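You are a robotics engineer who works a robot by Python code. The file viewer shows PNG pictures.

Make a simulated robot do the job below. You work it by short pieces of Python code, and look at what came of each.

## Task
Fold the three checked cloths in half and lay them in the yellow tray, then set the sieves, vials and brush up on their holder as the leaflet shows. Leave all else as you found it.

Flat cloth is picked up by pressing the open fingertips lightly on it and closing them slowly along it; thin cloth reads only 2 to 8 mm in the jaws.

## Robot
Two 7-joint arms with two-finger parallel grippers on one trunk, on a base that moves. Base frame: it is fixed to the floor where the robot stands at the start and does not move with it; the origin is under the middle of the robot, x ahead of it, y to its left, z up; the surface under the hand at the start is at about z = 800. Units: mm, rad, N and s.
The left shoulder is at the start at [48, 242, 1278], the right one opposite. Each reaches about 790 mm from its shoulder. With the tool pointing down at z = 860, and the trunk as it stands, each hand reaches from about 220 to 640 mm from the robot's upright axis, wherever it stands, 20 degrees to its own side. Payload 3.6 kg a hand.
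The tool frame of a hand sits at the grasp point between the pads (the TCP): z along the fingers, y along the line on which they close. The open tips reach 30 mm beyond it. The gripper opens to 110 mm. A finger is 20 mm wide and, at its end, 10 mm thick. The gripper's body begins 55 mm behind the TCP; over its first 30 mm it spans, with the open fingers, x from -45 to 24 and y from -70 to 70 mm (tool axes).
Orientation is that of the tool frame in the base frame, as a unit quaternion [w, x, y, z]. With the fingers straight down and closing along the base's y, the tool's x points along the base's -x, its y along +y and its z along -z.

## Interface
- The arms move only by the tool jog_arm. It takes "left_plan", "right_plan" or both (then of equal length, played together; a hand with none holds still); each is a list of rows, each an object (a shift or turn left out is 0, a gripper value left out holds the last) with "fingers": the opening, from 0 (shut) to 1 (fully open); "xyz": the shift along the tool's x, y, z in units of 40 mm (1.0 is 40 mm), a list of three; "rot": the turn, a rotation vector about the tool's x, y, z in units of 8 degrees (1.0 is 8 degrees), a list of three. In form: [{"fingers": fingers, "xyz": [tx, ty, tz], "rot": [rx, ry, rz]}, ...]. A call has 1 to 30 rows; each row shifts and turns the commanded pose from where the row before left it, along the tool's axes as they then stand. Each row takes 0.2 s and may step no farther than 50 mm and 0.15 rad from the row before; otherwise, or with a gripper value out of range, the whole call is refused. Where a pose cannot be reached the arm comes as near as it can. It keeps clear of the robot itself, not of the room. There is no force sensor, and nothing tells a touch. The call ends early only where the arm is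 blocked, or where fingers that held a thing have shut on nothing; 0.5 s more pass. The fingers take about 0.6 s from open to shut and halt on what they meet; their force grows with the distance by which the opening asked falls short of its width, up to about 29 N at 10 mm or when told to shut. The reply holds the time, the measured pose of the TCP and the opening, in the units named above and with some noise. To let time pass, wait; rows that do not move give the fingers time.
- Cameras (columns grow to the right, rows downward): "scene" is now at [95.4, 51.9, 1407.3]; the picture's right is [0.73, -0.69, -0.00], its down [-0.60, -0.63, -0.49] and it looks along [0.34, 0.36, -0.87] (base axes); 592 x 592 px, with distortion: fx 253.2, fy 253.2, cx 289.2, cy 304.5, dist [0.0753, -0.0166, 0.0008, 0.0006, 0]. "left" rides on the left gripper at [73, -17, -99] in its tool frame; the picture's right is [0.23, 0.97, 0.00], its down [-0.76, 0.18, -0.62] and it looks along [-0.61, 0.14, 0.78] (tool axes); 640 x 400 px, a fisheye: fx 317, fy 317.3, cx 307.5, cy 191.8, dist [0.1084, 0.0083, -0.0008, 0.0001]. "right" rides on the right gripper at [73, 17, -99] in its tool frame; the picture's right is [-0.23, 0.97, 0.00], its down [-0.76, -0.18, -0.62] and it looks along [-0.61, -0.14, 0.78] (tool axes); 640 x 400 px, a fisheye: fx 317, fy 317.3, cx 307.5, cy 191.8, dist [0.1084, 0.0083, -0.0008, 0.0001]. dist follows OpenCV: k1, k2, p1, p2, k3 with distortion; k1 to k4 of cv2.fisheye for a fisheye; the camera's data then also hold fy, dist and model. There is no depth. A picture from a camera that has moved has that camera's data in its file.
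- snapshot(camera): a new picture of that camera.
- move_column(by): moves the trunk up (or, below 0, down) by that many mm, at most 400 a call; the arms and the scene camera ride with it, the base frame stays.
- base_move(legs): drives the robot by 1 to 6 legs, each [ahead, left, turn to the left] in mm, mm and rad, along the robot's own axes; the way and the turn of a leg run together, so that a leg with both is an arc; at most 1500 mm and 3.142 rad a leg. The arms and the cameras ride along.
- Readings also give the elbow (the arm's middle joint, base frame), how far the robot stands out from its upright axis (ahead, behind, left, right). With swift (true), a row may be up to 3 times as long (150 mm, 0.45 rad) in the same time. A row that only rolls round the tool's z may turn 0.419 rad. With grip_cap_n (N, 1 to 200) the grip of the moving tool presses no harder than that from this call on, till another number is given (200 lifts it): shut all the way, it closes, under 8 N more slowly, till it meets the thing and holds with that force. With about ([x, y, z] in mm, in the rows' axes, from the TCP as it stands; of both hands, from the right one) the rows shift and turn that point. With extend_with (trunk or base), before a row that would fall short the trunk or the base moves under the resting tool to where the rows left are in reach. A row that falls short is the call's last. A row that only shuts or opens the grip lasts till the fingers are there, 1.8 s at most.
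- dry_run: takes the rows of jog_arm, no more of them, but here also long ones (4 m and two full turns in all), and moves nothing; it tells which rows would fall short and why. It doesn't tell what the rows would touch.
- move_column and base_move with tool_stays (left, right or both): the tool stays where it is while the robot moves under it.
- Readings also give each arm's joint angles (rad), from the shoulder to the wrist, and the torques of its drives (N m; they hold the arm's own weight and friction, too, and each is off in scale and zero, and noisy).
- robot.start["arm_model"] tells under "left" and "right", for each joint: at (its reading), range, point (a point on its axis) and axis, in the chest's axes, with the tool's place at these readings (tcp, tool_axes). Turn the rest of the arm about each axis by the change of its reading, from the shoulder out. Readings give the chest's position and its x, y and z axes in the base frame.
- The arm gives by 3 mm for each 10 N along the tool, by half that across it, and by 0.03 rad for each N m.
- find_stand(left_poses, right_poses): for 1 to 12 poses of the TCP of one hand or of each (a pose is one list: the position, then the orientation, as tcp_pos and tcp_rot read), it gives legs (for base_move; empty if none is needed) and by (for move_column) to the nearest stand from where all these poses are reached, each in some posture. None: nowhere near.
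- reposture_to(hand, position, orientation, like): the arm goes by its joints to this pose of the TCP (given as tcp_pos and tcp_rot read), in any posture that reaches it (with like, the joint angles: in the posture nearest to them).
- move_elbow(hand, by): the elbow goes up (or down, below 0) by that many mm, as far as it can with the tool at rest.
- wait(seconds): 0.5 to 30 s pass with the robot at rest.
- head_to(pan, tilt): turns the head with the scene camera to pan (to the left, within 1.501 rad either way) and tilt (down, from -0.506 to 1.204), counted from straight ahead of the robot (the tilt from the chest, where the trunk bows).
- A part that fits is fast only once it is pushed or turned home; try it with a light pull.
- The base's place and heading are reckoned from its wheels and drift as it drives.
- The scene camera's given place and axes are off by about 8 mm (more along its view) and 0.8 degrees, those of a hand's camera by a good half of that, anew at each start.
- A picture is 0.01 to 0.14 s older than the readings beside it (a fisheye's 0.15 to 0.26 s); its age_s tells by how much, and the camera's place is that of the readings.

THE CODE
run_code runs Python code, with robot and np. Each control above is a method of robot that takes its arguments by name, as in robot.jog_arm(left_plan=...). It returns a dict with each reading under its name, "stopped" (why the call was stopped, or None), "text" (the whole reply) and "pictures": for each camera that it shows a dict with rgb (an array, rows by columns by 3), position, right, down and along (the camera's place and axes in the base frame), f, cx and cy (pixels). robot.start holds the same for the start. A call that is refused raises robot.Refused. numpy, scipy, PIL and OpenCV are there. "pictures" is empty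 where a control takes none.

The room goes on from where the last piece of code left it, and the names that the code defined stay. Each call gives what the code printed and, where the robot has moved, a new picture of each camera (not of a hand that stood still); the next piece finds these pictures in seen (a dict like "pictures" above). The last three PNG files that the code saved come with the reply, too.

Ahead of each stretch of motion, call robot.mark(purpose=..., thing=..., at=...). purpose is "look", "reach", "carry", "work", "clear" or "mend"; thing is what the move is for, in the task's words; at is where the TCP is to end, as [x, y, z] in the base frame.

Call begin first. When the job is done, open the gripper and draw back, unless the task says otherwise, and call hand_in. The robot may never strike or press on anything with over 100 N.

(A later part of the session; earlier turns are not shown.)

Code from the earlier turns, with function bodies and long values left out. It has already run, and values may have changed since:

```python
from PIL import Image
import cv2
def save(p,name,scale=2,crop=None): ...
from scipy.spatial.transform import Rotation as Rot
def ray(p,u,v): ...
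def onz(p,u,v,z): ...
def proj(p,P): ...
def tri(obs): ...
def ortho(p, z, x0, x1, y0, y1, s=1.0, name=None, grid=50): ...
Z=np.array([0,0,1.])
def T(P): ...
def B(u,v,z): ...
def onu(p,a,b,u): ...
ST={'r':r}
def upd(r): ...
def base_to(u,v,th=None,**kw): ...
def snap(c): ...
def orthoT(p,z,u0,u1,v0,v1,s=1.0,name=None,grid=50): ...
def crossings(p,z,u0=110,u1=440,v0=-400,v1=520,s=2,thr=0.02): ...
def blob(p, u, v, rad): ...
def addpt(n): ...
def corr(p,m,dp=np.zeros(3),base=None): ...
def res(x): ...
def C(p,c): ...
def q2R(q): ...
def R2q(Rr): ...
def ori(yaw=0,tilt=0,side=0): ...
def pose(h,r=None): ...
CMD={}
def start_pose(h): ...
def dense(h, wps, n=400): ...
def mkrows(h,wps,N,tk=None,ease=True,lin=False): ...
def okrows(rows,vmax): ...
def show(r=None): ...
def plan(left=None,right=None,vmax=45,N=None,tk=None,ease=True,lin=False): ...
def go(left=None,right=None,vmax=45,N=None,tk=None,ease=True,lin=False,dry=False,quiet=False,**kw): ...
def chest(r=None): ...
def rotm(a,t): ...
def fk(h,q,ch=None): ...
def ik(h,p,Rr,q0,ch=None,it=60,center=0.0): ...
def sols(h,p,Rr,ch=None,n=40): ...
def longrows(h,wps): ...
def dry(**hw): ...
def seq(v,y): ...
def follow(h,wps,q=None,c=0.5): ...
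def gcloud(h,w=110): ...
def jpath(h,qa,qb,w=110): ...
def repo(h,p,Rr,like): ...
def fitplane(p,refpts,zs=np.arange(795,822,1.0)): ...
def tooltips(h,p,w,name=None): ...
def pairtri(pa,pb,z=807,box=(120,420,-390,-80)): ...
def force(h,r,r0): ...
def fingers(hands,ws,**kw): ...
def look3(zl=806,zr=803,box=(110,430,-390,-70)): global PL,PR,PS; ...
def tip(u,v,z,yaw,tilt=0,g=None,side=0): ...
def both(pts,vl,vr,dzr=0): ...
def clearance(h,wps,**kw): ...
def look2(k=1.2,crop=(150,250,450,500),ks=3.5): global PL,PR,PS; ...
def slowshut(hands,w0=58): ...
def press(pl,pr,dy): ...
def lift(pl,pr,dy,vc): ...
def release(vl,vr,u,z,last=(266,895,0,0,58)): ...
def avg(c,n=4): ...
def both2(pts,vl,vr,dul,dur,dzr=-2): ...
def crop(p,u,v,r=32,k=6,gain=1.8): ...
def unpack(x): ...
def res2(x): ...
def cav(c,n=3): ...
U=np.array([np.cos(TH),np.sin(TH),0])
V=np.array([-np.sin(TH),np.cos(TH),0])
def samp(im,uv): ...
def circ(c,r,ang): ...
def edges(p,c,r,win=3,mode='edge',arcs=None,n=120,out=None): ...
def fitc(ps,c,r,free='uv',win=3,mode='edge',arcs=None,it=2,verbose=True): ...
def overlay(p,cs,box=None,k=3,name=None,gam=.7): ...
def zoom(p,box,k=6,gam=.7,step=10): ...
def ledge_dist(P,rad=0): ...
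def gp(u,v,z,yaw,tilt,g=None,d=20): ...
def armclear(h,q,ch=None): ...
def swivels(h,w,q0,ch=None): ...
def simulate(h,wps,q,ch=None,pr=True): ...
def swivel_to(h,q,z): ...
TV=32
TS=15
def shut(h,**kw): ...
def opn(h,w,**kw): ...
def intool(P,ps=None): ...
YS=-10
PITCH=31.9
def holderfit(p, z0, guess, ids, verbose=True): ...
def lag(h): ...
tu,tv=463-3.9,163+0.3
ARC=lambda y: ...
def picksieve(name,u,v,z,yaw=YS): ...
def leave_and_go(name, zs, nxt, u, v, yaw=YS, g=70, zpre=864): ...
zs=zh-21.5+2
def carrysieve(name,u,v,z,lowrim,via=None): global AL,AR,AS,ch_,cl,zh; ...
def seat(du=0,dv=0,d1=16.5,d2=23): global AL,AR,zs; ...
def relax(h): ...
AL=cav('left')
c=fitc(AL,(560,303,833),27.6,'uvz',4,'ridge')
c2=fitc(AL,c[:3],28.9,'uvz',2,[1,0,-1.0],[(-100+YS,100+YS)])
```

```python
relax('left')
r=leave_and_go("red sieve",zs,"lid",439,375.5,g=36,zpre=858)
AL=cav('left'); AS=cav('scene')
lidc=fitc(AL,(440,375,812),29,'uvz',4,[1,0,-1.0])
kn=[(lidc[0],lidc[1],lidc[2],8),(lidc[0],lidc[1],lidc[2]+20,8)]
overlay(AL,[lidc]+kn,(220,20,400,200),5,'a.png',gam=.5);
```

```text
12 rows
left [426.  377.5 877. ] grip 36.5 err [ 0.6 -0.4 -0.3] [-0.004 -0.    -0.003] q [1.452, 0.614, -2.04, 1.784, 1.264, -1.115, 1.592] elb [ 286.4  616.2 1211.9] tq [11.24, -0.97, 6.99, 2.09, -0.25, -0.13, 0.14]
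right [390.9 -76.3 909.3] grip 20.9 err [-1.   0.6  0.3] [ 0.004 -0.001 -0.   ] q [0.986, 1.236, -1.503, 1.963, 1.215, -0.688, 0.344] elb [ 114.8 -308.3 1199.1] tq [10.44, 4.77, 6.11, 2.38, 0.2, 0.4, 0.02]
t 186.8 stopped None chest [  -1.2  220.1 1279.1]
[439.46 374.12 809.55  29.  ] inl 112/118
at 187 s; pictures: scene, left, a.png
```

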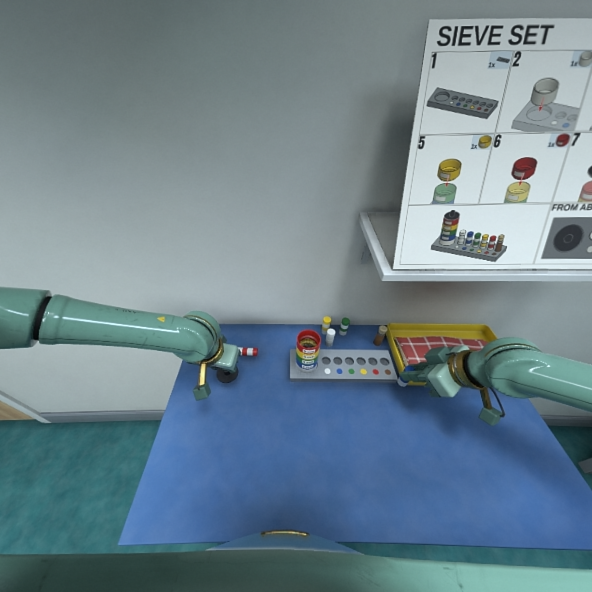

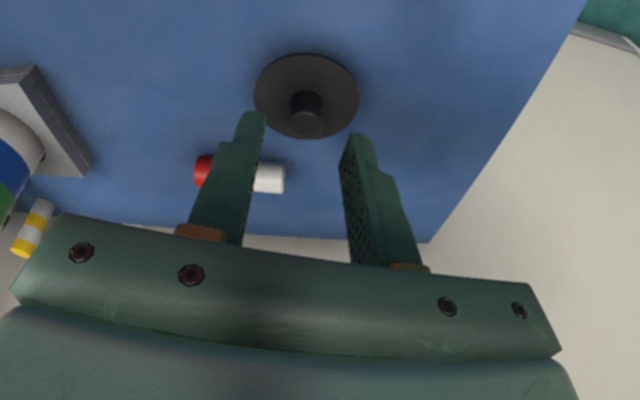

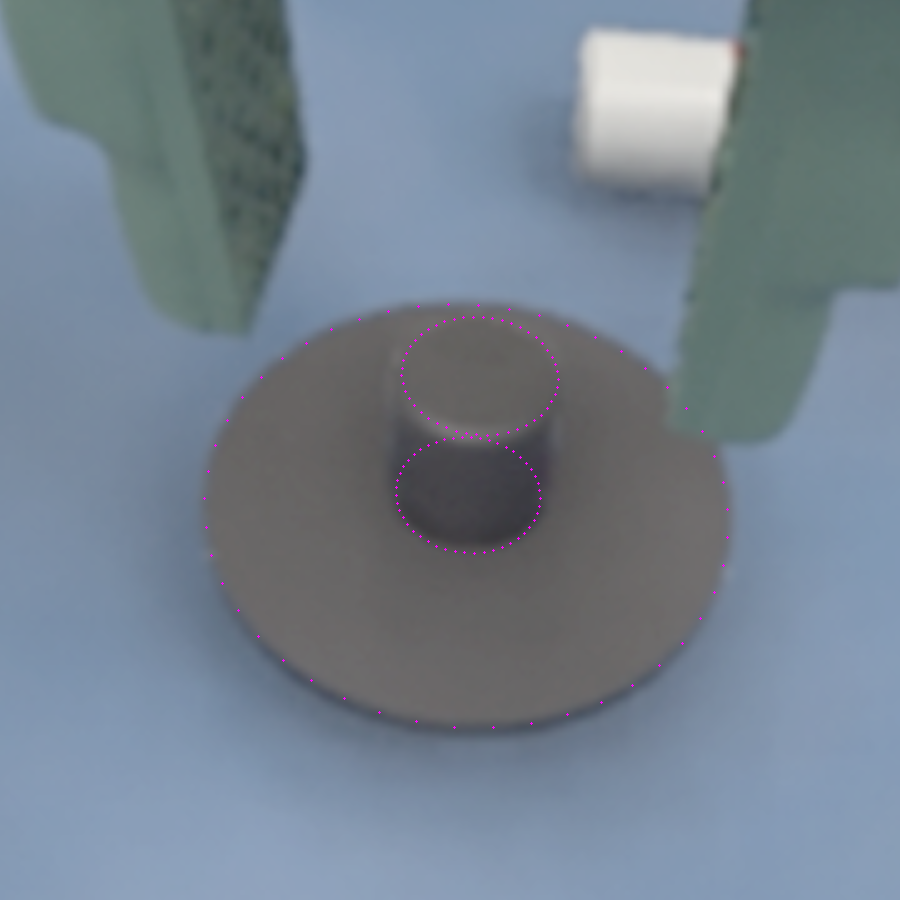

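```python
w=gp(439.2,375.4,827,YS,TS,30)
robot.mark(purpose="reach",thing="lid",at=w[0].tolist())
r=go(left=[w],vmax=12,quiet=True)
r=shut('left',grip_cap_n=15)
LID0=cav('left')
c=fitc(LID0,(439.7,374.1,810.5),29,'uvz',3,[1,0,-1.0],[(95+YS,265+YS),(-40+YS,40+YS)]); heldl=intool(B(*c[:3])); print(heldl)
if 12<r['left_grip_width']<20:
    zh=971
    W=[gp(440,370,860,YS,TS),gp(452,255,zh+3,YS,TS),gp(tu,tv,zh,YS,TS)]
    robot.mark(purpose="carry",thing="lid",at=gp(tu,tv,953,YS,TS)[0].tolist())
    r=go(left=W,vmax=34)
    AL=cav('left'); AS=cav('scene')
    t,Rr=pose('left'); ch_=np.append(T(t+Rr.apply(heldl)),29); print(ch_)
    cl=fitc(AL,(460.5,162.3,934.4),27.6,'uv',2.5,'ridge',[(110+YS,250+YS)])
    Image.fromarray(np.hstack([overlay(LID0,[c],(220,0,400,220),4,gam=.5),overlay(AL,[ch_,cl],(220,0,400,220),4,gam=.5)])).save('a.png')
```

```text
left [434.4 376.2 846. ] grip 16.8 err [ 0.2 -0.1 -0.3] [-0.003  0.002 -0.003] q [1.381, 0.569, -2.035, 1.667, 1.23, -1.052, 1.539] elb [ 287.4  604.5 1191.8] tq [12.28, -0.96, 6.81, 1.91, -0.15, -0.09, 0.11]
right [390.8 -76.2 909.2] grip 20.9 err [-1.1  0.6  0.2] [ 0.004 -0.001 -0.   ] q [0.986, 1.236, -1.503, 1.963, 1.213, -0.686, 0.344] elb [ 114.8 -308.3 1199.1] tq [10.14, 4.81, 6.05, 2.65, 0.1, 0.3, 0.03]
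t 189.1 stopped None chest [  -1.4  220.2 1279.1]
[439.62 374.2  810.9   29.  ] inl 63/67
[ 3.70409073 -0.87157229 35.34463423]
12 rows
left [454.7 163.5 989.6] grip 16.8 err [ 0.7 -0.7 -0.7] [-0.002 -0.001  0.001] q [1.623, 0.03, -1.883, 1.428, 1.721, -1.398, 1.731] elb [ 333.6  438.8 1262. ] tq [13.53, -1.7, 7.66, 0.29, -0.25, 0.01, 0.16]
right [390.9 -76.3 909.2] grip 20.9 err [-1.   0.6  0.2] [ 0.004 -0.001 -0.   ] q [0.986, 1.236, -1.503, 1.962, 1.213, -0.686, 0.344] elb [ 115.  -308.4 1200. ] tq [10.16, 5.03, 6.11, 2.57, 0.09, 0.32, 0.08]
t 192.1 stopped None chest [  -1.3  220.  1279.4]
[460.  161.6 954.5  29. ]
[460.17 162.06 934.4   27.6 ] inl 30/32
at 192 s; pictures: scene, left, a.png
```

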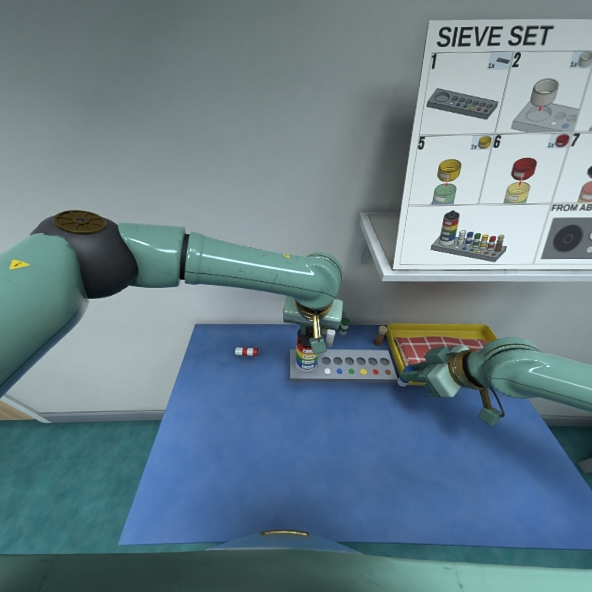

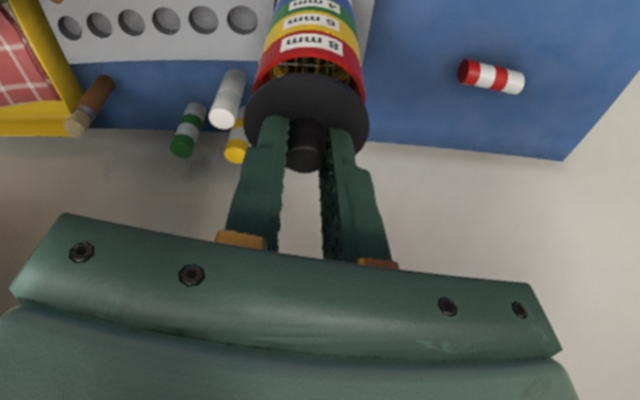

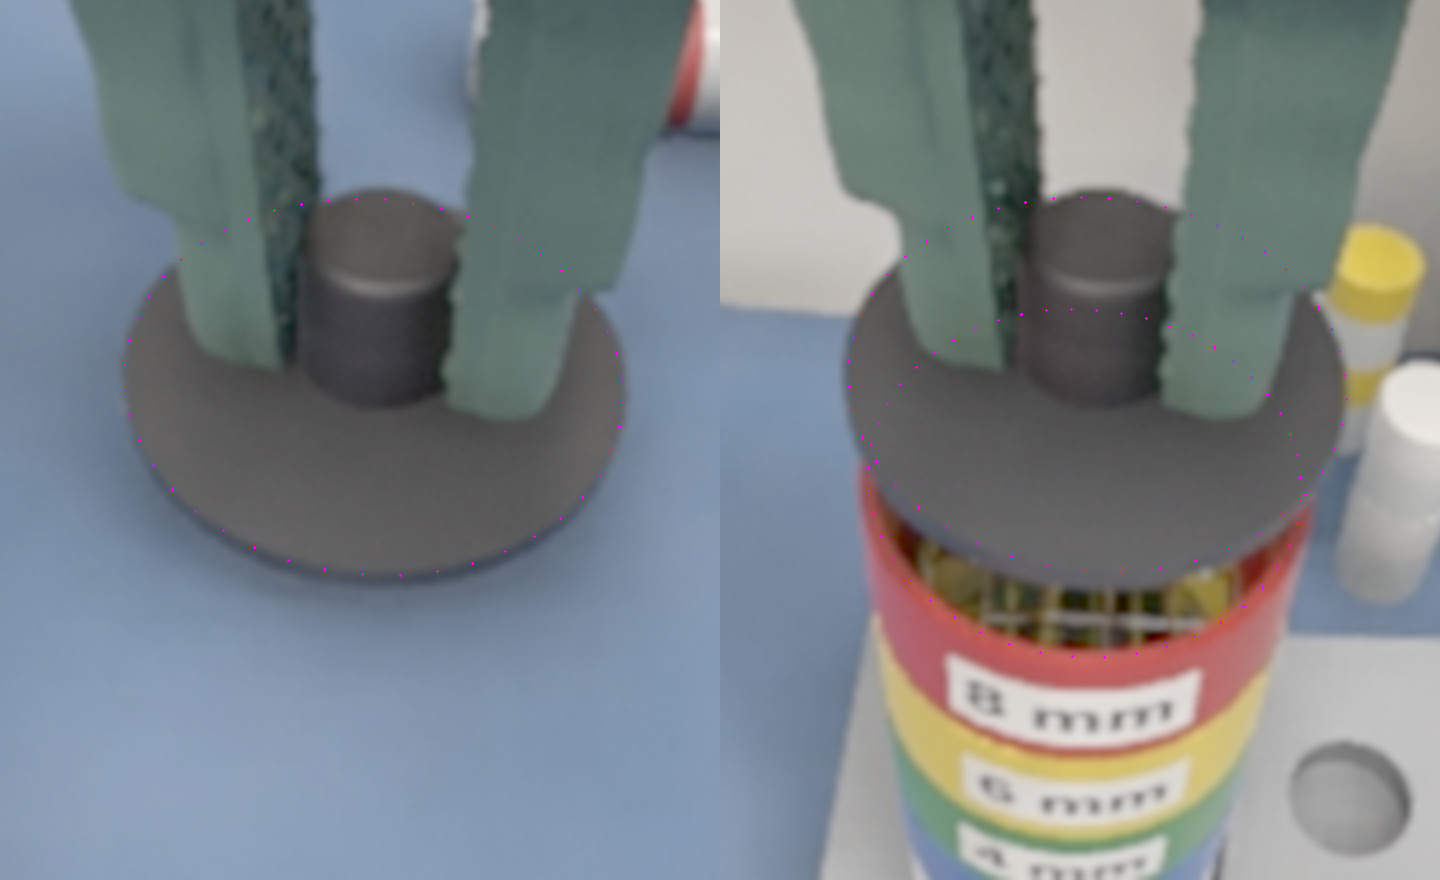

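```python
seat(0.2,0.3,14.5,19)
```

```text
lag -0.2 [ 0.6 -0.6  0.2] [454.9 164.1 975.6]
lag -0.3 [-1.4  1.4  2.1] [455.3 164.1 971. ]
at 194 s; pictures: scene, left, a.png, b.png
```

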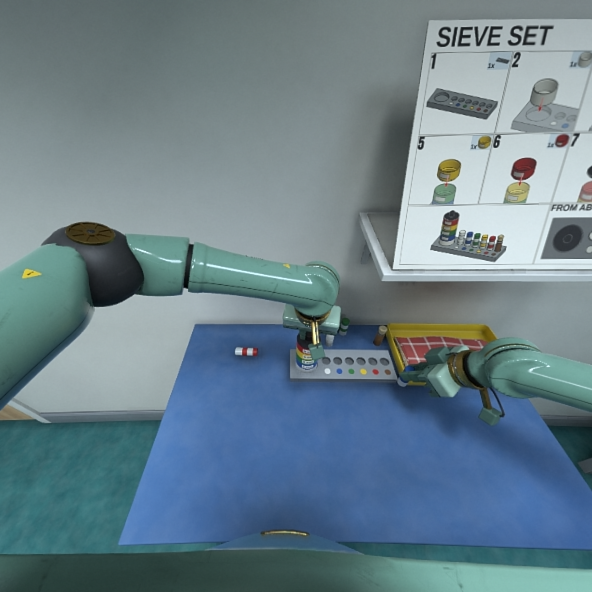

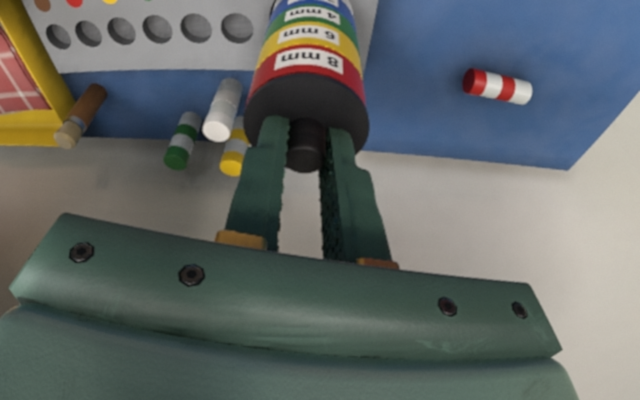

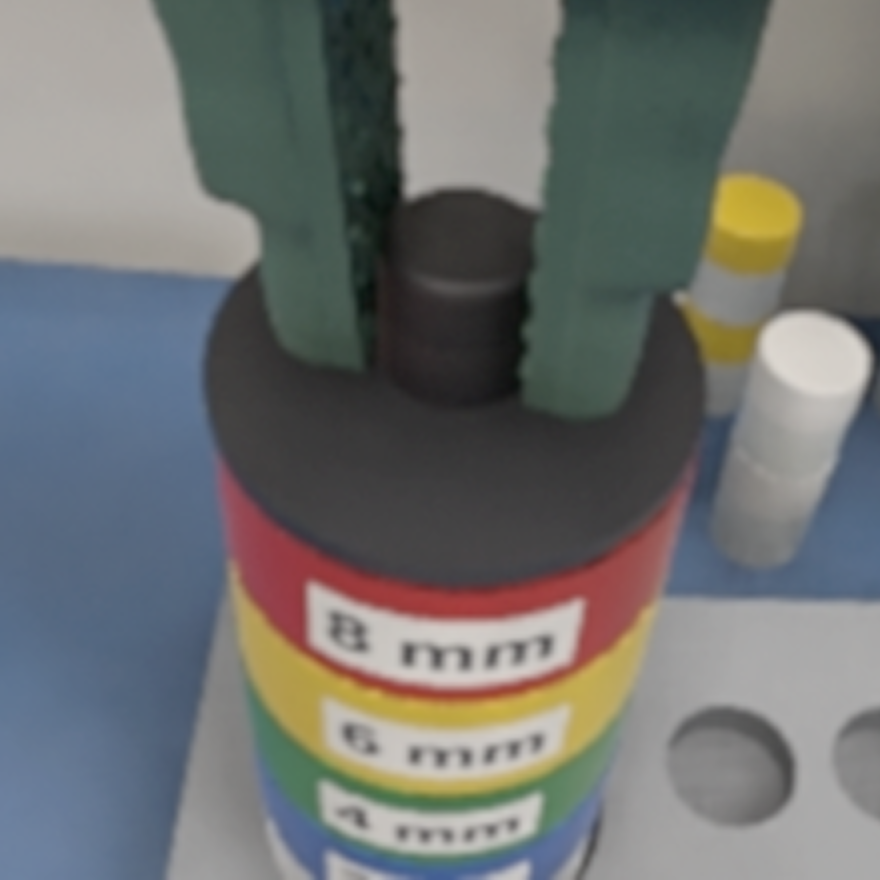

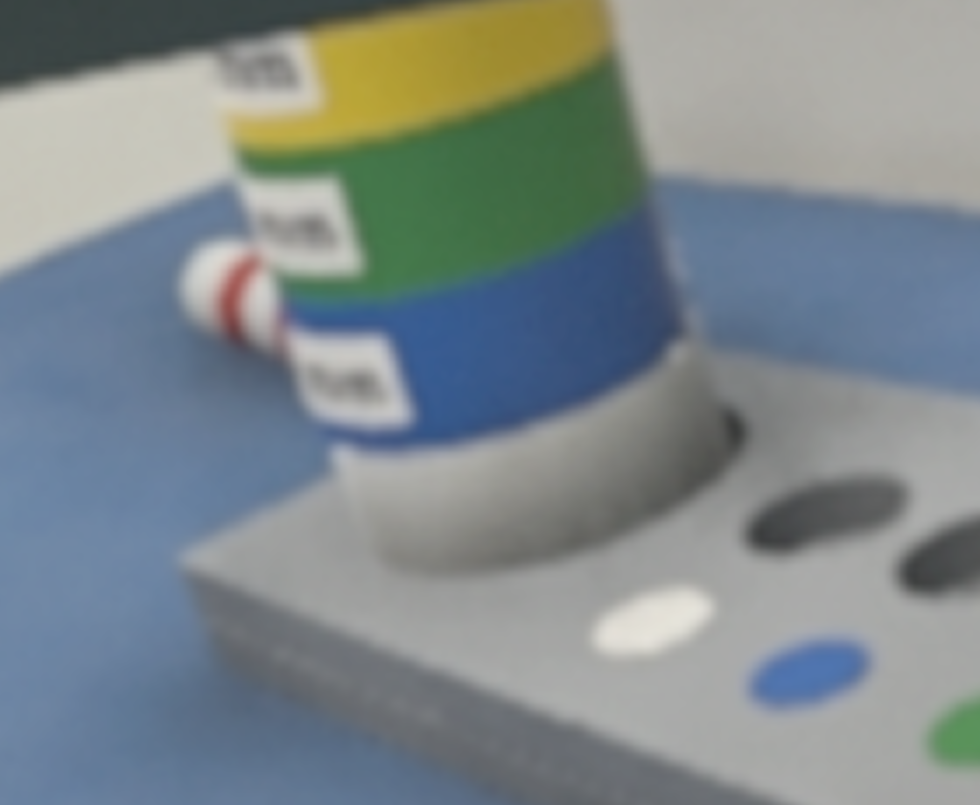

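```python
def sp(u,v,z,t,g=None,d=26,dy=0):
    Rr=Rot.from_rotvec(Z*np.radians(dy))*ori(-90,0,t); return (B(u,v,z)-Rr.apply([0,0,float(d)]),Rr,g)
ql=np.array(ST['r']['left_joint angles'])
c0,A0=chest()
for du_,dv_ in((15,-100),(15,-130)):
  for yw in (-10,-30):
    print(du_,dv_,yw)
    q=simulate('left',[gp(tu-3,tv,985,YS,TS),gp(460,260,985,-30,12),sp(506-du_,345-dv_,880,20)],ql,None,yw==-10)
    ch2=(c0+U*du_+V*dv_,A0)
    q=simulate('left',[sp(506,325,812,28),sp(500,335,880,20),sp(400,300,910,-30),gp(360,120,900,yw-25,62,d=26),gp(470,-21,872,yw,62,d=26),gp(470,-21,848,yw,62,d=26),gp(400,0,880,yw,55,d=26),gp(330,250,930,-20,20)],q,ch2)
```

```text
15 -100 -10
   [ 451.   164.2 1004.3] [ 1.65  0.04 -1.87  1.46  1.75 -1.42  1.75] e 0.0 m 0.43 q6 1.37 [ 334.2  441.4 1271.5] [332.  62.  38.]
   [ 456.4  262.1 1004.6] [ 1.63  0.37 -1.83  1.66  1.76 -1.38  1.24] e 0.0 m 0.46 q6 1.38 [ 323.6  543.4 1265.9] [345.  68.  44.]
   [491.  436.1 904.4] [ 1.45  0.42 -1.92  1.28  1.81 -1.68 -0.08] e 0.0 m 0.65 q6 1.39 [ 311.8  558.5 1211.6] [442. 177. 153.]
   [506.  312.8 835. ] [ 1.3   0.18 -1.98  0.94  1.73 -1.66 -0.09] e 0.0 m 0.58 q6 1.66 [ 325.7  386.1 1160.4] [275. 169. 145.]
   [500.  326.1 904.4] [ 1.46  0.41 -1.92  1.3   1.82 -1.69 -0.04] e 0.0 m 0.59 q6 1.66 [ 328.   454.9 1211.9] [279. 163. 139.]
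   [400.  313.  932.5] [ 1.22  1.   -1.61  1.85  1.9  -1.01 -0.59] e 0.0 m 0.66 q6 1.01 [ 214.   606.1 1196.8] [357. 169. 145.]
   [341.2 133.2 912.2] [ 0.19  0.52 -1.09  2.1  -0.13 -0.94  1.08] e 0.0 m 0.36 q6 0.65 [ 84.8 493.3 998.3] [505. 260. 236.]
   [447.4 -17.  884.2] [ 0.34 -0.26 -0.98  1.23 -0.56 -1.11  1.46] e 0.0 m 0.14 q6 0.97 [128.  256.  997.6] [320. 179. 155.]
   [447.4 -17.  860.2] [ 0.36 -0.27 -1.    1.13 -0.62 -1.06  1.54] e 0.0 m 0.14 q6 1.06 [131.5 254.2 999.4] [316. 180. 156.]
   [379.    3.7 894.9] [ 0.14 -0.21 -0.98  1.55 -0.43 -1.31  1.29] e 0.0 m 0.14 q6 1.07 [ 69.7 273.3 979.3] [320. 194. 170.]
   [323.6 252.3 948.8] [-0.07 -0.21 -0.23  2.35  0.74 -2.43  0.66] e 0.0 m 0.16 q6 1.34 [ 17.6 289.7 973.7] [390. 167. 143.]
15 -100 -30
   [506.  312.8 835. ] [ 1.3   0.18 -1.98  0.94  1.73 -1.66 -0.09] e 0.0 m 0.58 q6 1.66 [ 325.7  386.1 1160.4] [275. 169. 145.]
   [500.  326.1 904.4] [ 1.46  0.41 -1.92  1.3   1.82 -1.69 -0.04] e 0.0 m 0.59 q6 1.66 [ 328.   454.9 1211.9] [279. 163. 139.]
   [400.  313.  932.5] [ 1.22  1.   -1.61  1.85  1.9  -1.01 -0.59] e 0.0 m 0.66 q6 1.01 [ 214.   606.1 1196.8] [357. 169. 145.]
   [346.8 138.8 912.2] [ 0.34  0.67 -1.1   2.06  0.33 -0.59  0.55] e 0.0 m 0.44 q6 0.55 [ 119.7  532.8 1029.7] [509. 263. 239.]
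   [450.1  -9.5 884.2] [ 0.3  -0.13 -0.86  1.4  -0.26 -0.76  0.82] e 0.0 m 0.27 q6 0.62 [120.6 297.4 983.2] [354. 167. 143.]
   [450.1  -9.5 860.2] [ 0.29 -0.14 -0.86  1.31 -0.35 -0.67  0.86] e 0.0 m 0.26 q6 0.67 [120.  294.5 983.6] [353. 168. 144.]
   [381.6  10.6 894.9] [ 0.12 -0.08 -0.88  1.7  -0.12 -1.05  0.76] e 0.0 m 0.27 q6 0.7 [ 67.9 313.5 970.1] [356. 180. 156.]
   [323.6 252.3 948.8] [-0.08 -0.22 -0.22  2.35  0.74 -2.43  0.65] e 0.0 m 0.16 q6 1.11 [ 17.2 287.8 974.2] [413. 170. 146.]
15 -130 -10
   [ 451.   164.2 1004.3] [ 1.65  0.04 -1.87  1.46  1.75 -1.42  1.75] e 0.0 m 0.43 q6 1.37 [ 334.2  441.4 1271.5] [332.  62.  38.]
   [ 456.4  262.1 1004.6] [ 1.63  0.37 -1.83  1.66  1.76 -1.38  1.24] e 0.0 m 0.46 q6 1.38 [ 323.6  543.4 1265.9] [345.  68.  44.]
   [491.  466.1 904.4] [ 1.46  0.49 -1.92  1.31  1.79 -1.66 -0.12] e 0.0 m 0.65 q6 1.39 [ 304.3  579.5 1213.6] [444. 178. 154.]
   [506.  312.8 835. ] [ 1.31  0.26 -1.98  1.    1.7  -1.63 -0.12] e 0.0 m 0.59 q6 1.63 [ 323.9  380.7 1163.7] [270. 169. 145.]
   [500.  326.1 904.4] [ 1.46  0.48 -1.92  1.33  1.79 -1.67 -0.08] e 0.0 m 0.59 q6 1.64 [ 320.6  446.6 1214. ] [274. 163. 139.]
   [400.  313.  932.5] [ 1.22  1.07 -1.62  1.83  1.98 -1.02 -0.7 ] e 0.0 m 0.66 q6 1.02 [ 200.1  587.8 1204.1] [351. 169. 145.]
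   [341.2 133.2 912.2] [ 0.16  0.61 -1.04  2.14 -0.12 -0.88  1.07] e 0.0 m 0.34 q6 0.57 [  74.9  488.5 1010. ] [504. 260. 236.]
   [447.4 -17.  884.2] [ 0.3  -0.18 -0.94  1.35 -0.53 -1.1   1.39] e 0.0 m 0.22 q6 0.91 [117.6 249.9 986.6] [330. 179. 155.]
   [447.4 -17.  860.2] [ 0.31 -0.18 -0.96  1.26 -0.59 -1.05  1.46] e 0.0 m 0.22 q6 1.05 [120.5 249.2 987.7] [327. 180. 156.]
   [379.    3.7 894.9] [ 0.1  -0.13 -0.94  1.66 -0.4  -1.3   1.24] e 0.0 m 0.22 q6 1.06 [ 59.9 265.9 972.6] [331. 194. 170.]
   [323.6 252.3 948.8] [-0.06 -0.12 -0.16  2.38  0.9  -2.48  0.71] e 0.0 m 0.13 q6 1.33 [ 21.2 289.2 968.1] [396. 167. 143.]
15 -130 -30
   [506.  312.8 835. ] [ 1.31  0.26 -1.98  1.    1.7  -1.63 -0.12] e 0.0 m 0.59 q6 1.63 [ 323.9  380.7 1163.7] [270. 169. 145.]
   [500.  326.1 904.4] [ 1.46  0.48 -1.92  1.33  1.79 -1.67 -0.08] e 0.0 m 0.59 q6 1.64 [ 320.6  446.6 1214. ] [274. 163. 139.]
   [400.  313.  932.5] [ 1.22  1.07 -1.62  1.83  1.98 -1.02 -0.7 ] e 0.0 m 0.66 q6 1.02 [ 200.1  587.8 1204.1] [351. 169. 145.]
   [346.8 138.8 912.2] [ 0.32  0.76 -1.07  2.08  0.37 -0.52  0.5 ] e 0.0 m 0.43 q6 0.46 [ 111.2  526.2 1044.7] [504. 263. 239.]
   [450.1  -9.5 884.2] [ 0.26 -0.06 -0.83  1.49 -0.19 -0.77  0.75] e 0.0 m 0.34 q6 0.55 [112.3 290.5 976.9] [359. 167. 143.]
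   [450.1  -9.5 860.2] [ 0.26 -0.07 -0.83  1.4  -0.27 -0.67  0.78] e 0.0 m 0.33 q6 0.67 [111.1 287.7 977. ] [358. 168. 144.]
   [381.6  10.6 894.9] [ 0.09 -0.01 -0.85  1.79 -0.07 -1.05  0.71] e 0.0 m 0.34 q6 0.69 [ 60.4 306.8 966.7] [361. 180. 156.]
   [323.6 252.3 948.8] [-0.06 -0.1  -0.17  2.38  0.92 -2.48  0.74] e 0.0 m 0.13 q6 1.11 [ 22.5 296.7 967.1] [416. 170. 146.]
at 194 s; pictures: none, as the robot has not moved
```

```python
r0=ST['r']
r=go(left=[gp(tu+.2,tv+.3,zh-21.2,YS,TS)],N=1,quiet=True); print('lag',lag('left'),force('left',r,r0),T(pose('left')[0]))
if lag('left')>0.7:
    robot.mark(purpose="clear",thing="lid",at=sp(491,465,880,20)[0].tolist())
    r=opn('left',32)
    Wl=[gp(tu-4,tv+1,985,YS,TS,34),gp(462,270,985,-32,12,34),sp(491,465,885,20,34)]
    Wr=[(CMD['right'][0],CMD['right'][1],None),gp(435,-5,890,54,TV),gp(470,74.5,882,68,TV)]
    rr=robot.dry_run(**{h+'_plan':o[0] for h,o in plan(left=Wl,right=Wr,vmax=34,tk=[.18,.5,1]).items()}); print(rr['text'])
    if 'every row' in rr['text']:
        robot.mark(purpose="carry",thing="blue vial",at=gp(470,74.5,861,68,TV)[0].tolist())
        r=go(left=Wl,right=Wr,vmax=34,tk=[.18,.5,1])
        AR=cav('right');AS=cav('scene');AL=cav('left')
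        orthoT(AR,819,400,540,-40,140,6,'a.png',10)
        overlay(AR,[],(180,0,440,200),4,'b.png')
```

```text
lag 0.5814834742187713 [-1.  -0.8  3. ] [455.  164.  969.7]
at 194 s; pictures: scene
```

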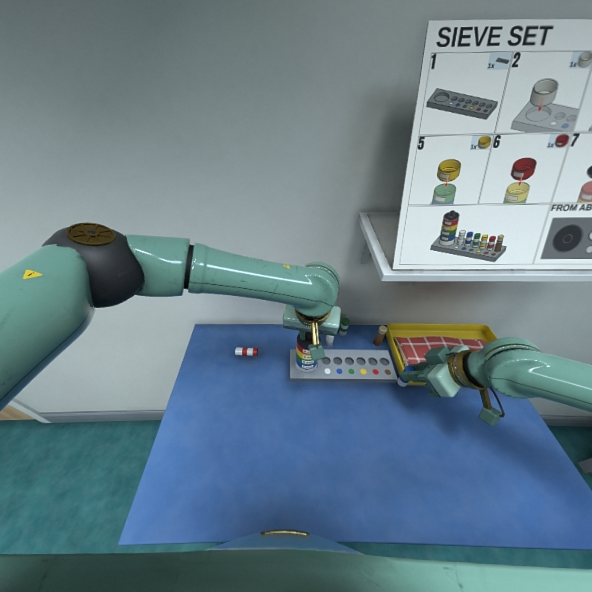

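```python
show()
```

```text
left [455.  164.  969.7] grip 16.8 err [ 0.8 -0.5  0.6] [-0.004 -0.     0.001] q [1.581, 0.023, -1.897, 1.4, 1.677, -1.368, 1.719] elb [ 332.1  437.  1248. ] tq [11.93, -1.2, 6.51, -0.55, -0.16, -0.24, 0.08]
right [390.7 -76.4 909.3] grip 20.9 err [-1.2  0.4  0.3] [ 0.005 -0.002 -0.002] q [0.986, 1.236, -1.503, 1.962, 1.213, -0.686, 0.344] elb [ 115.  -308.4 1200. ] tq [10.04, 4.45, 6.05, 2.38, 0.09, 0.34, 0.05]
t 194.4 stopped None chest [  -1.6  219.9 1279.4]
at 194 s; pictures: none, as the robot has not moved
```

```python
Wl=[gp(tu-4,tv+1,985,YS,TS,34),gp(462,270,985,-32,12,34),sp(491,465,885,20,34)]
Wr=[(CMD['right'][0],CMD['right'][1],None),gp(435,-5,890,54,TV),gp(470,74.5,882,68,TV)]
go(left=Wl,right=Wr,vmax=34,tk=[.18,.5,1],dry=True)
q=simulate('right',Wr,np.array(ST['r']['right_joint angles']))
q=simulate('left',Wl,np.array(ST['r']['left_joint angles']))
for c in ('scene','left','right'):
    p=cav(c); Image.fromarray(np.clip(255*(p['rgb']/255.)**.7,0,255).astype(np.uint8)).resize((p['rgb'].shape[1]*2,p['rgb'].shape[0]*2),Image.BICUBIC).save(c+'_now.png')
```

```text
20 rows: every row is in reach
   [391.9 -76.8 909. ] [ 0.99  1.23 -1.5   1.96  1.22 -0.69  0.34] e 0.0 m 0.55 q6 0.69 [ 115.8 -308.  1198.8] [248.  85.  61.]
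   [428.8 -13.6 907. ] [ 1.08  1.02 -1.53  1.8   1.46 -0.78  0.04] e 0.0 m 0.56 q6 0.7 [ 170.8 -274.7 1177.9] [183.  52.  28.]
   [466.   64.7 899. ] [ 1.13  0.74 -1.53  1.56  1.67 -0.87 -0.25] e 0.0 m 0.72 q6 0.78 [ 229.2 -215.5 1156.7] [125.  34.  23.]
   [ 450.   165.2 1004.3] [ 1.65  0.04 -1.87  1.47  1.75 -1.42  1.75] e 0.0 m 0.43 q6 1.37 [ 334.   442.5 1271.8] [332.  62.  38.]
   [ 458.5  272.2 1004.6] [ 1.63  0.4  -1.82  1.67  1.76 -1.37  1.17] e 0.0 m 0.46 q6 1.37 [ 320.6  552.7 1264.9] [347.  70.  46.]
   [491.  456.1 909.4] [ 1.47  0.47 -1.92  1.31  1.8  -1.67 -0.1 ] e 0.0 m 0.65 q6 1.39 [ 306.9  574.  1216.2] [452. 188. 164.]
at 194 s; pictures: scene, scene_now.png, left_now.png, right_now.png
```

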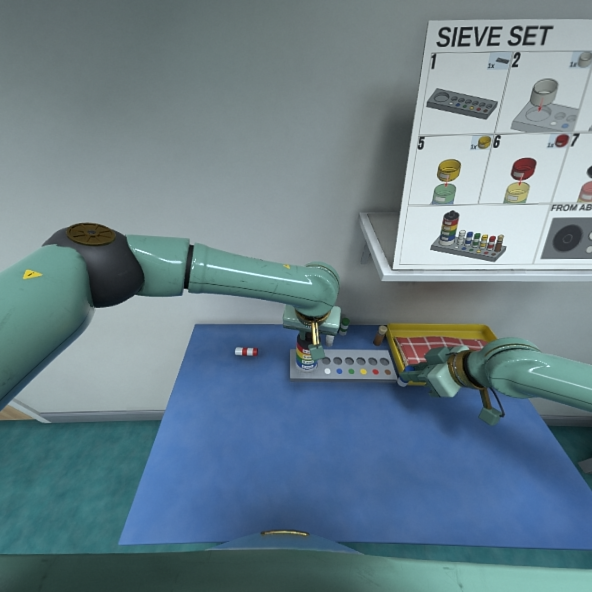

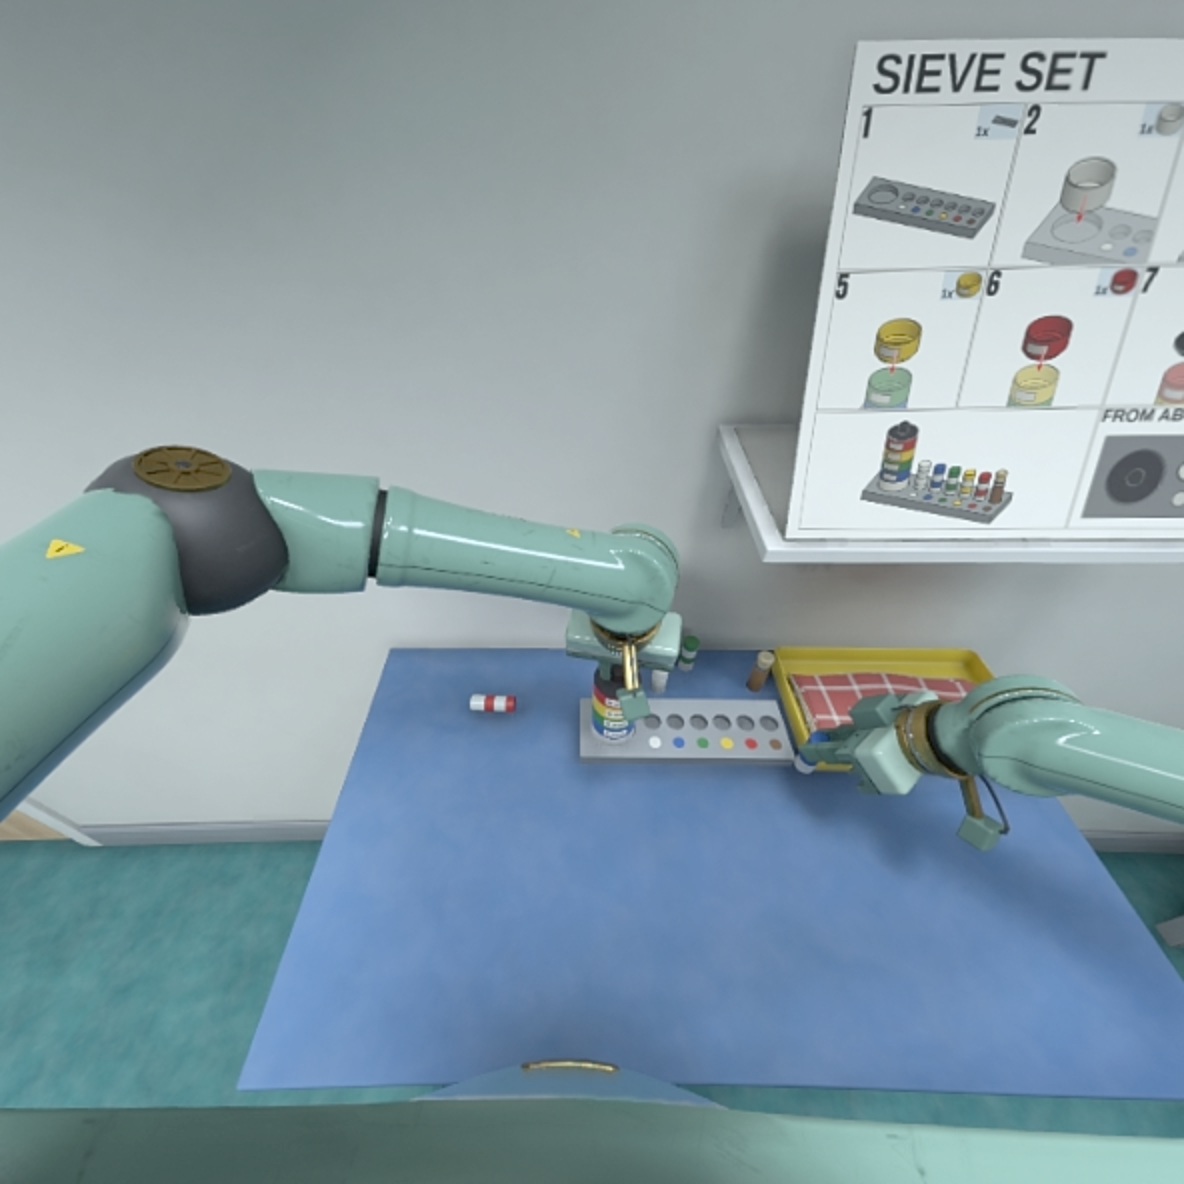

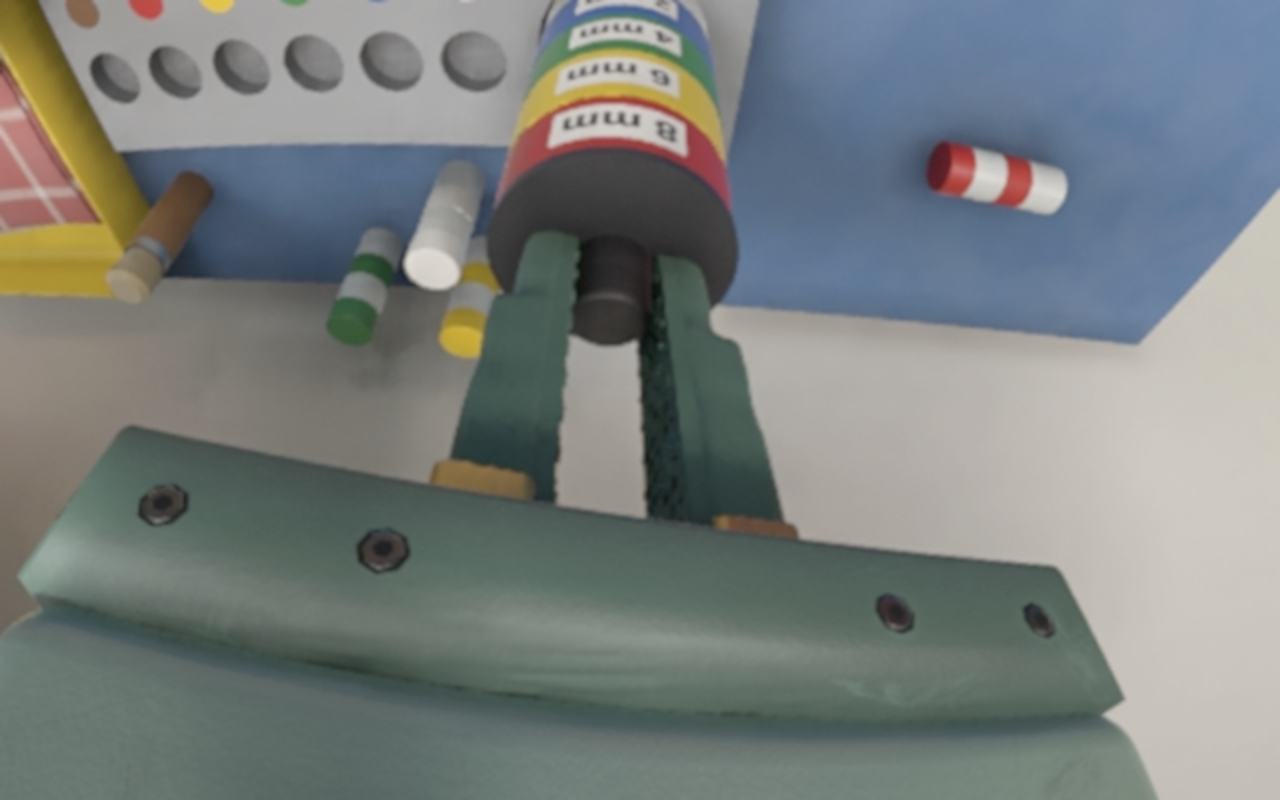

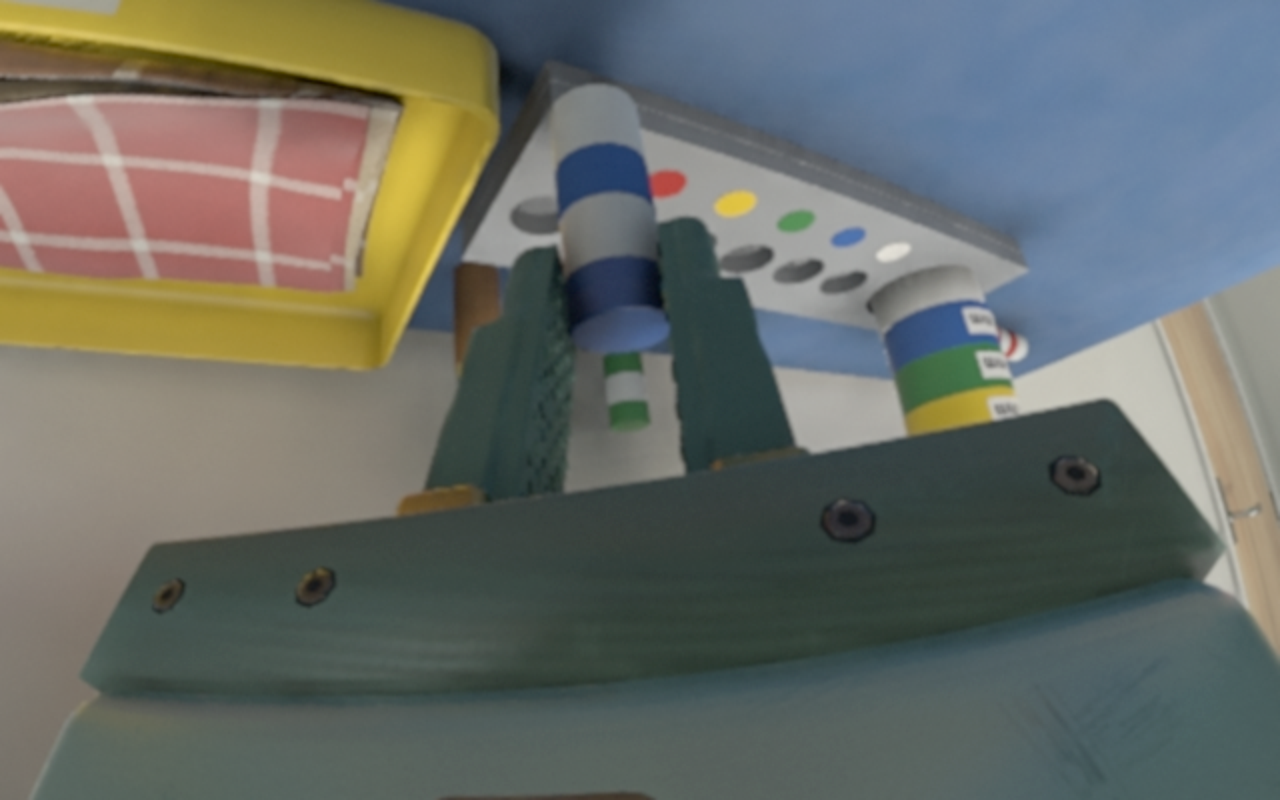

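```python
robot.mark(purpose='clear',thing='lid',at=[float(x) for x in Wl[0][0]])
opn('left',32)
robot.mark(purpose='carry',thing='blue vial',at=[float(x) for x in Wr[-1][0]])
go(left=Wl,right=Wr,vmax=34,tk=[.18,.5,1])
PR=cav('right'); PS=cav('scene')
def big(p,name,k=2,flip=False,gam=.7):
    im=np.clip(255*(p['rgb']/255.)**gam,0,255).astype(np.uint8); im=cv2.resize(im,None,fx=k,fy=k,interpolation=cv2.INTER_CUBIC)
    if flip: im=np.ascontiguousarray(im[::-1,::-1])
    Image.fromarray(im).save(name)
overlay(PR,[(469.5,106.5-31.9*i,819,11.9) for i in range(6)]+[(437.5,106.5-31.9*i,819,8.1) for i in range(6)]+[(470,74.5,830,11,(0,255,0)),(470,74.5,890,11,(0,255,0))],box=(150,0,500,220),k=4,name='a.png')
Image.fromarray(zoom(PS,(270,300,420,400),7)).save('b.png')
```

```text
left [455.5 164.  969.1] grip 31.7 err [ 1.3 -0.5 -0. ] [-0.004  0.002  0.003] q [1.58, 0.023, -1.895, 1.396, 1.677, -1.367, 1.716] elb [ 332.1  437.  1248. ] tq [12.78, -1.65, 6.5, 0.27, -0.24, -0.1, 0.17]
right [390.7 -76.4 909.2] grip 20.9 err [-1.2  0.4  0.2] [ 0.005 -0.003  0.001] q [0.986, 1.234, -1.503, 1.962, 1.213, -0.686, 0.344] elb [ 115.  -308.4 1200. ] tq [10.46, 4.79, 6.25, 2.68, 0.12, 0.31, 0.05]
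t 195.0 stopped None chest [  -1.6  219.9 1279.4]
20 rows
left [492.7 457.3 907.7] grip 34.8 err [ 1.7  1.2 -1.7] [-0.005  0.002  0.002] q [1.457, 0.471, -1.909, 1.3, 1.799, -1.672, -0.11] elb [ 306.8  574.6 1214.9] tq [13.97, -1.28, 6.79, 0.89, -0.22, -0.29, 0.12]
right [465.2  65.8 899.5] grip 20.9 err [-0.8  1.1  0.5] [-0.003  0.005 -0.002] q [1.14, 0.745, -1.538, 1.567, 1.667, -0.873, -0.234] elb [ 229.8 -214.9 1158.8] tq [15.11, 1.64, 6.62, 2.62, 0.35, 0.34, 0.03]
t 199.4 stopped None chest [  -1.1  220.5 1280.2]
at 199 s; pictures: scene, right, left, a.png, b.png
```

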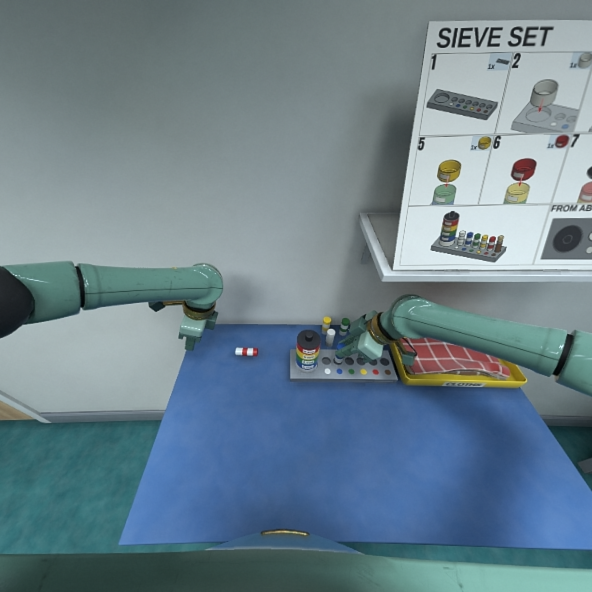

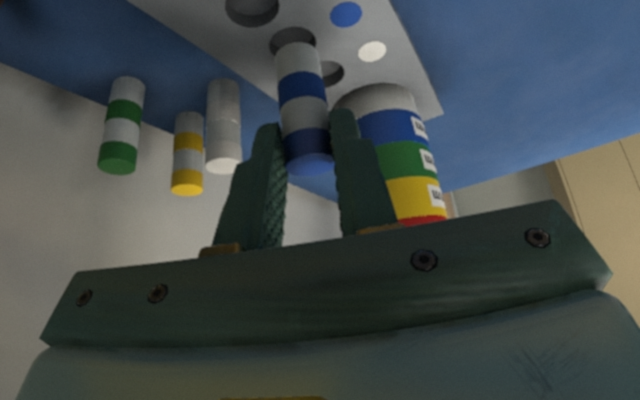

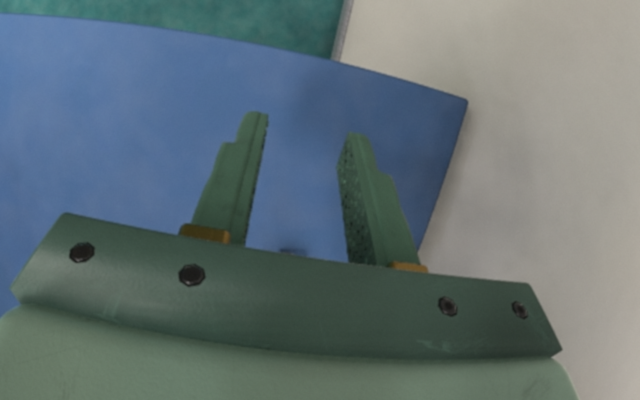

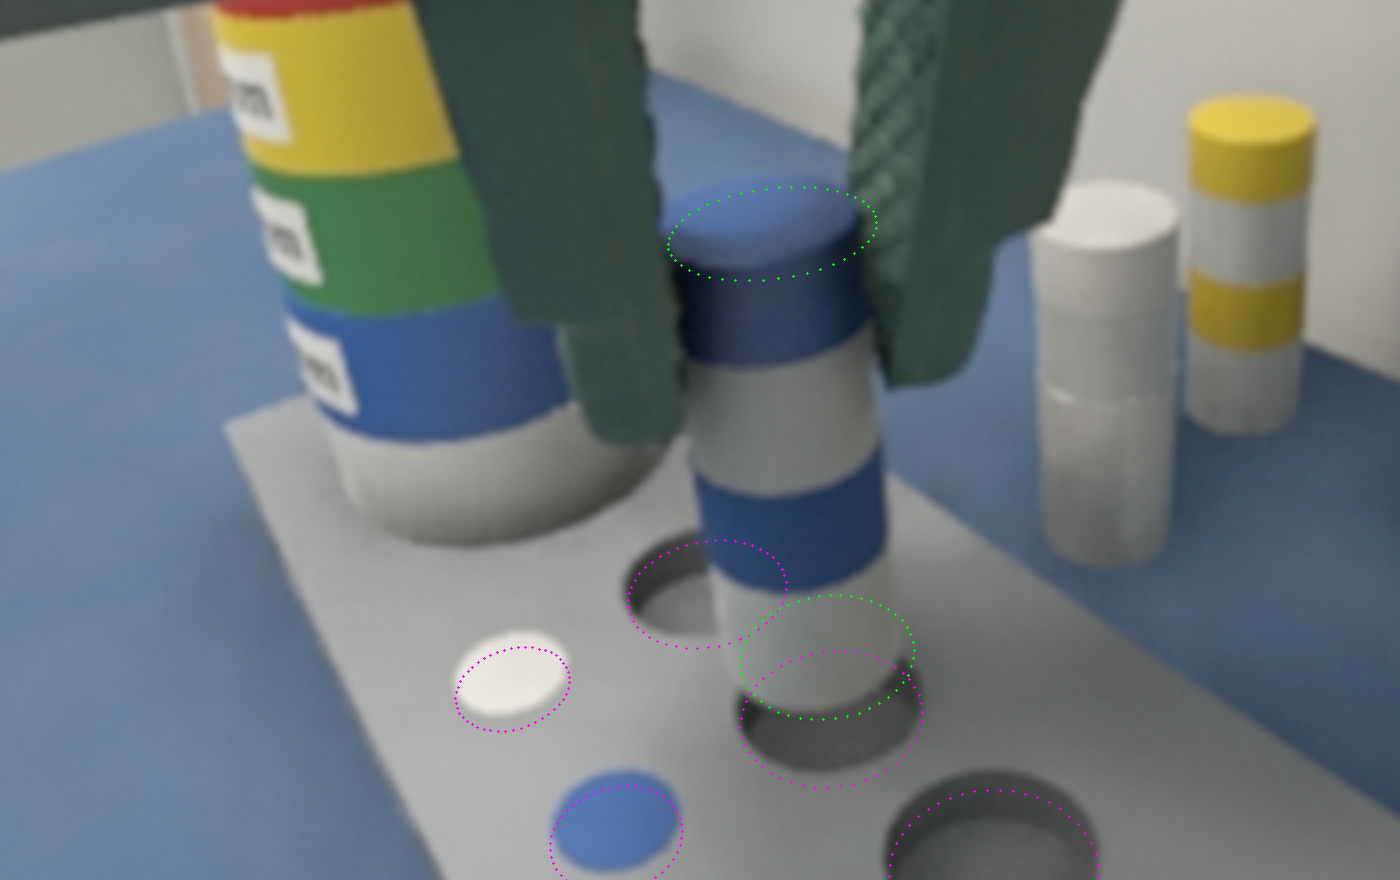

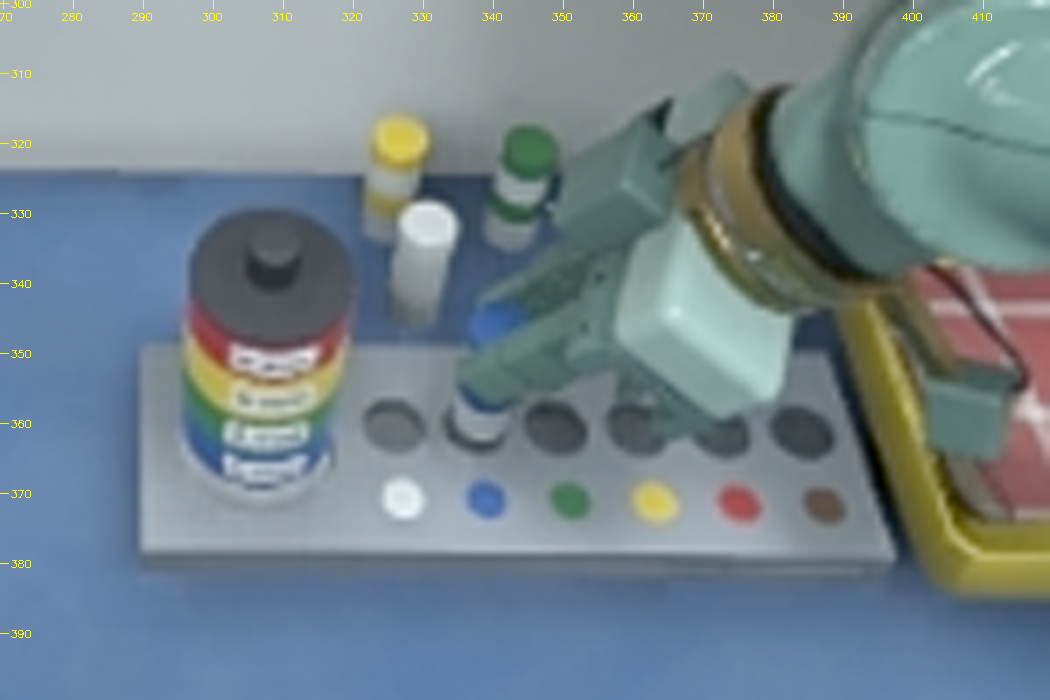

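```python
print(PITCH)
for z in (818,820,822,824):
    print('z',z)
    d0=fitc(PR,(438,108,z),8.1,'uvr',4,'edge'); d1=fitc(PR,(438,76,z),8.1,'uvr',4,'edge')
    print('pitch',np.linalg.norm(d0[:2]-d1[:2]))
print(T(PR['position']))
```

```text
31.9
z 818
[438.81 110.72 818.     8.26] inl 120/120
[439.    77.93 818.     7.85] inl 95/95
pitch 32.79908948639581
z 820
[438.36 108.55 820.     8.14] inl 120/120
[438.54  76.26 820.     7.73] inl 95/95
pitch 32.28514442670593
z 822
[437.9  106.37 822.     8.01] inl 120/120
[438.09  74.59 822.     7.61] inl 95/95
pitch 31.782880309388865
z 824
[437.44 104.22 824.     7.88] inl 120/120
[437.64  72.93 824.     7.49] inl 95/95
pitch 31.282377254735298
[409.5 -29.5 947.2]
at 199 s; pictures: none, as the robot has not moved
```

```python
zt=821.5
h1=fitc(PR,(469.5,75,zt),11.9,'uvr',3,'out+',[(140,340)])
h0=fitc(PR,(469.5,106.5,zt),11.9,'uvr',3,'out+',[(75,210)])
h2=fitc(PR,(469.5,43,zt),11.9,'uvr',3,'out+',[(-40,170)])
h1b=fitc(PR,(469.5,75,zt),11.9,'uv',3,'out+',[(140,340)])
for z in (828,830,832):
    vb=fitc(PR,(469.5,75.5,z),10.8,'uvr',2,'out-',[(175,305)])
# silhouette based: vial axis bearing at several heights
t,Rr=pose('right'); g=T(t+Rr.apply([0,0,20.])); print('gp',g)
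cs=[tuple(h1),tuple(h0),tuple(h2),(g[0],g[1],g[2]-52,10.8,(0,255,0)),(g[0],g[1],g[2]-2,11.2,(0,255,0)),(g[0],g[1],g[2]+8,11.2,(0,255,0)),(g[0],g[1],g[2]-20,11,(0,255,0)),(g[0],g[1],g[2]-33,11,(0,255,0))]
overlay(PR,cs,box=(220,0,400,190),k=6,name='a.png');
```

```text
[469.68  74.91 821.5   11.97] inl 67/67
[469.46 106.2  821.5   11.96] inl 46/46
[469.86  43.41 821.5   12.04] inl 64/64
[469.64  74.85 821.5   11.9 ] inl 67/67
[470.53  78.87 828.    11.65] inl 39/40
[469.52  77.02 830.    11.43] inl 40/41
[468.5   75.26 832.    11.28] inl 40/41
gp [469.1  75.6 882.5]
at 199 s; pictures: a.png
```

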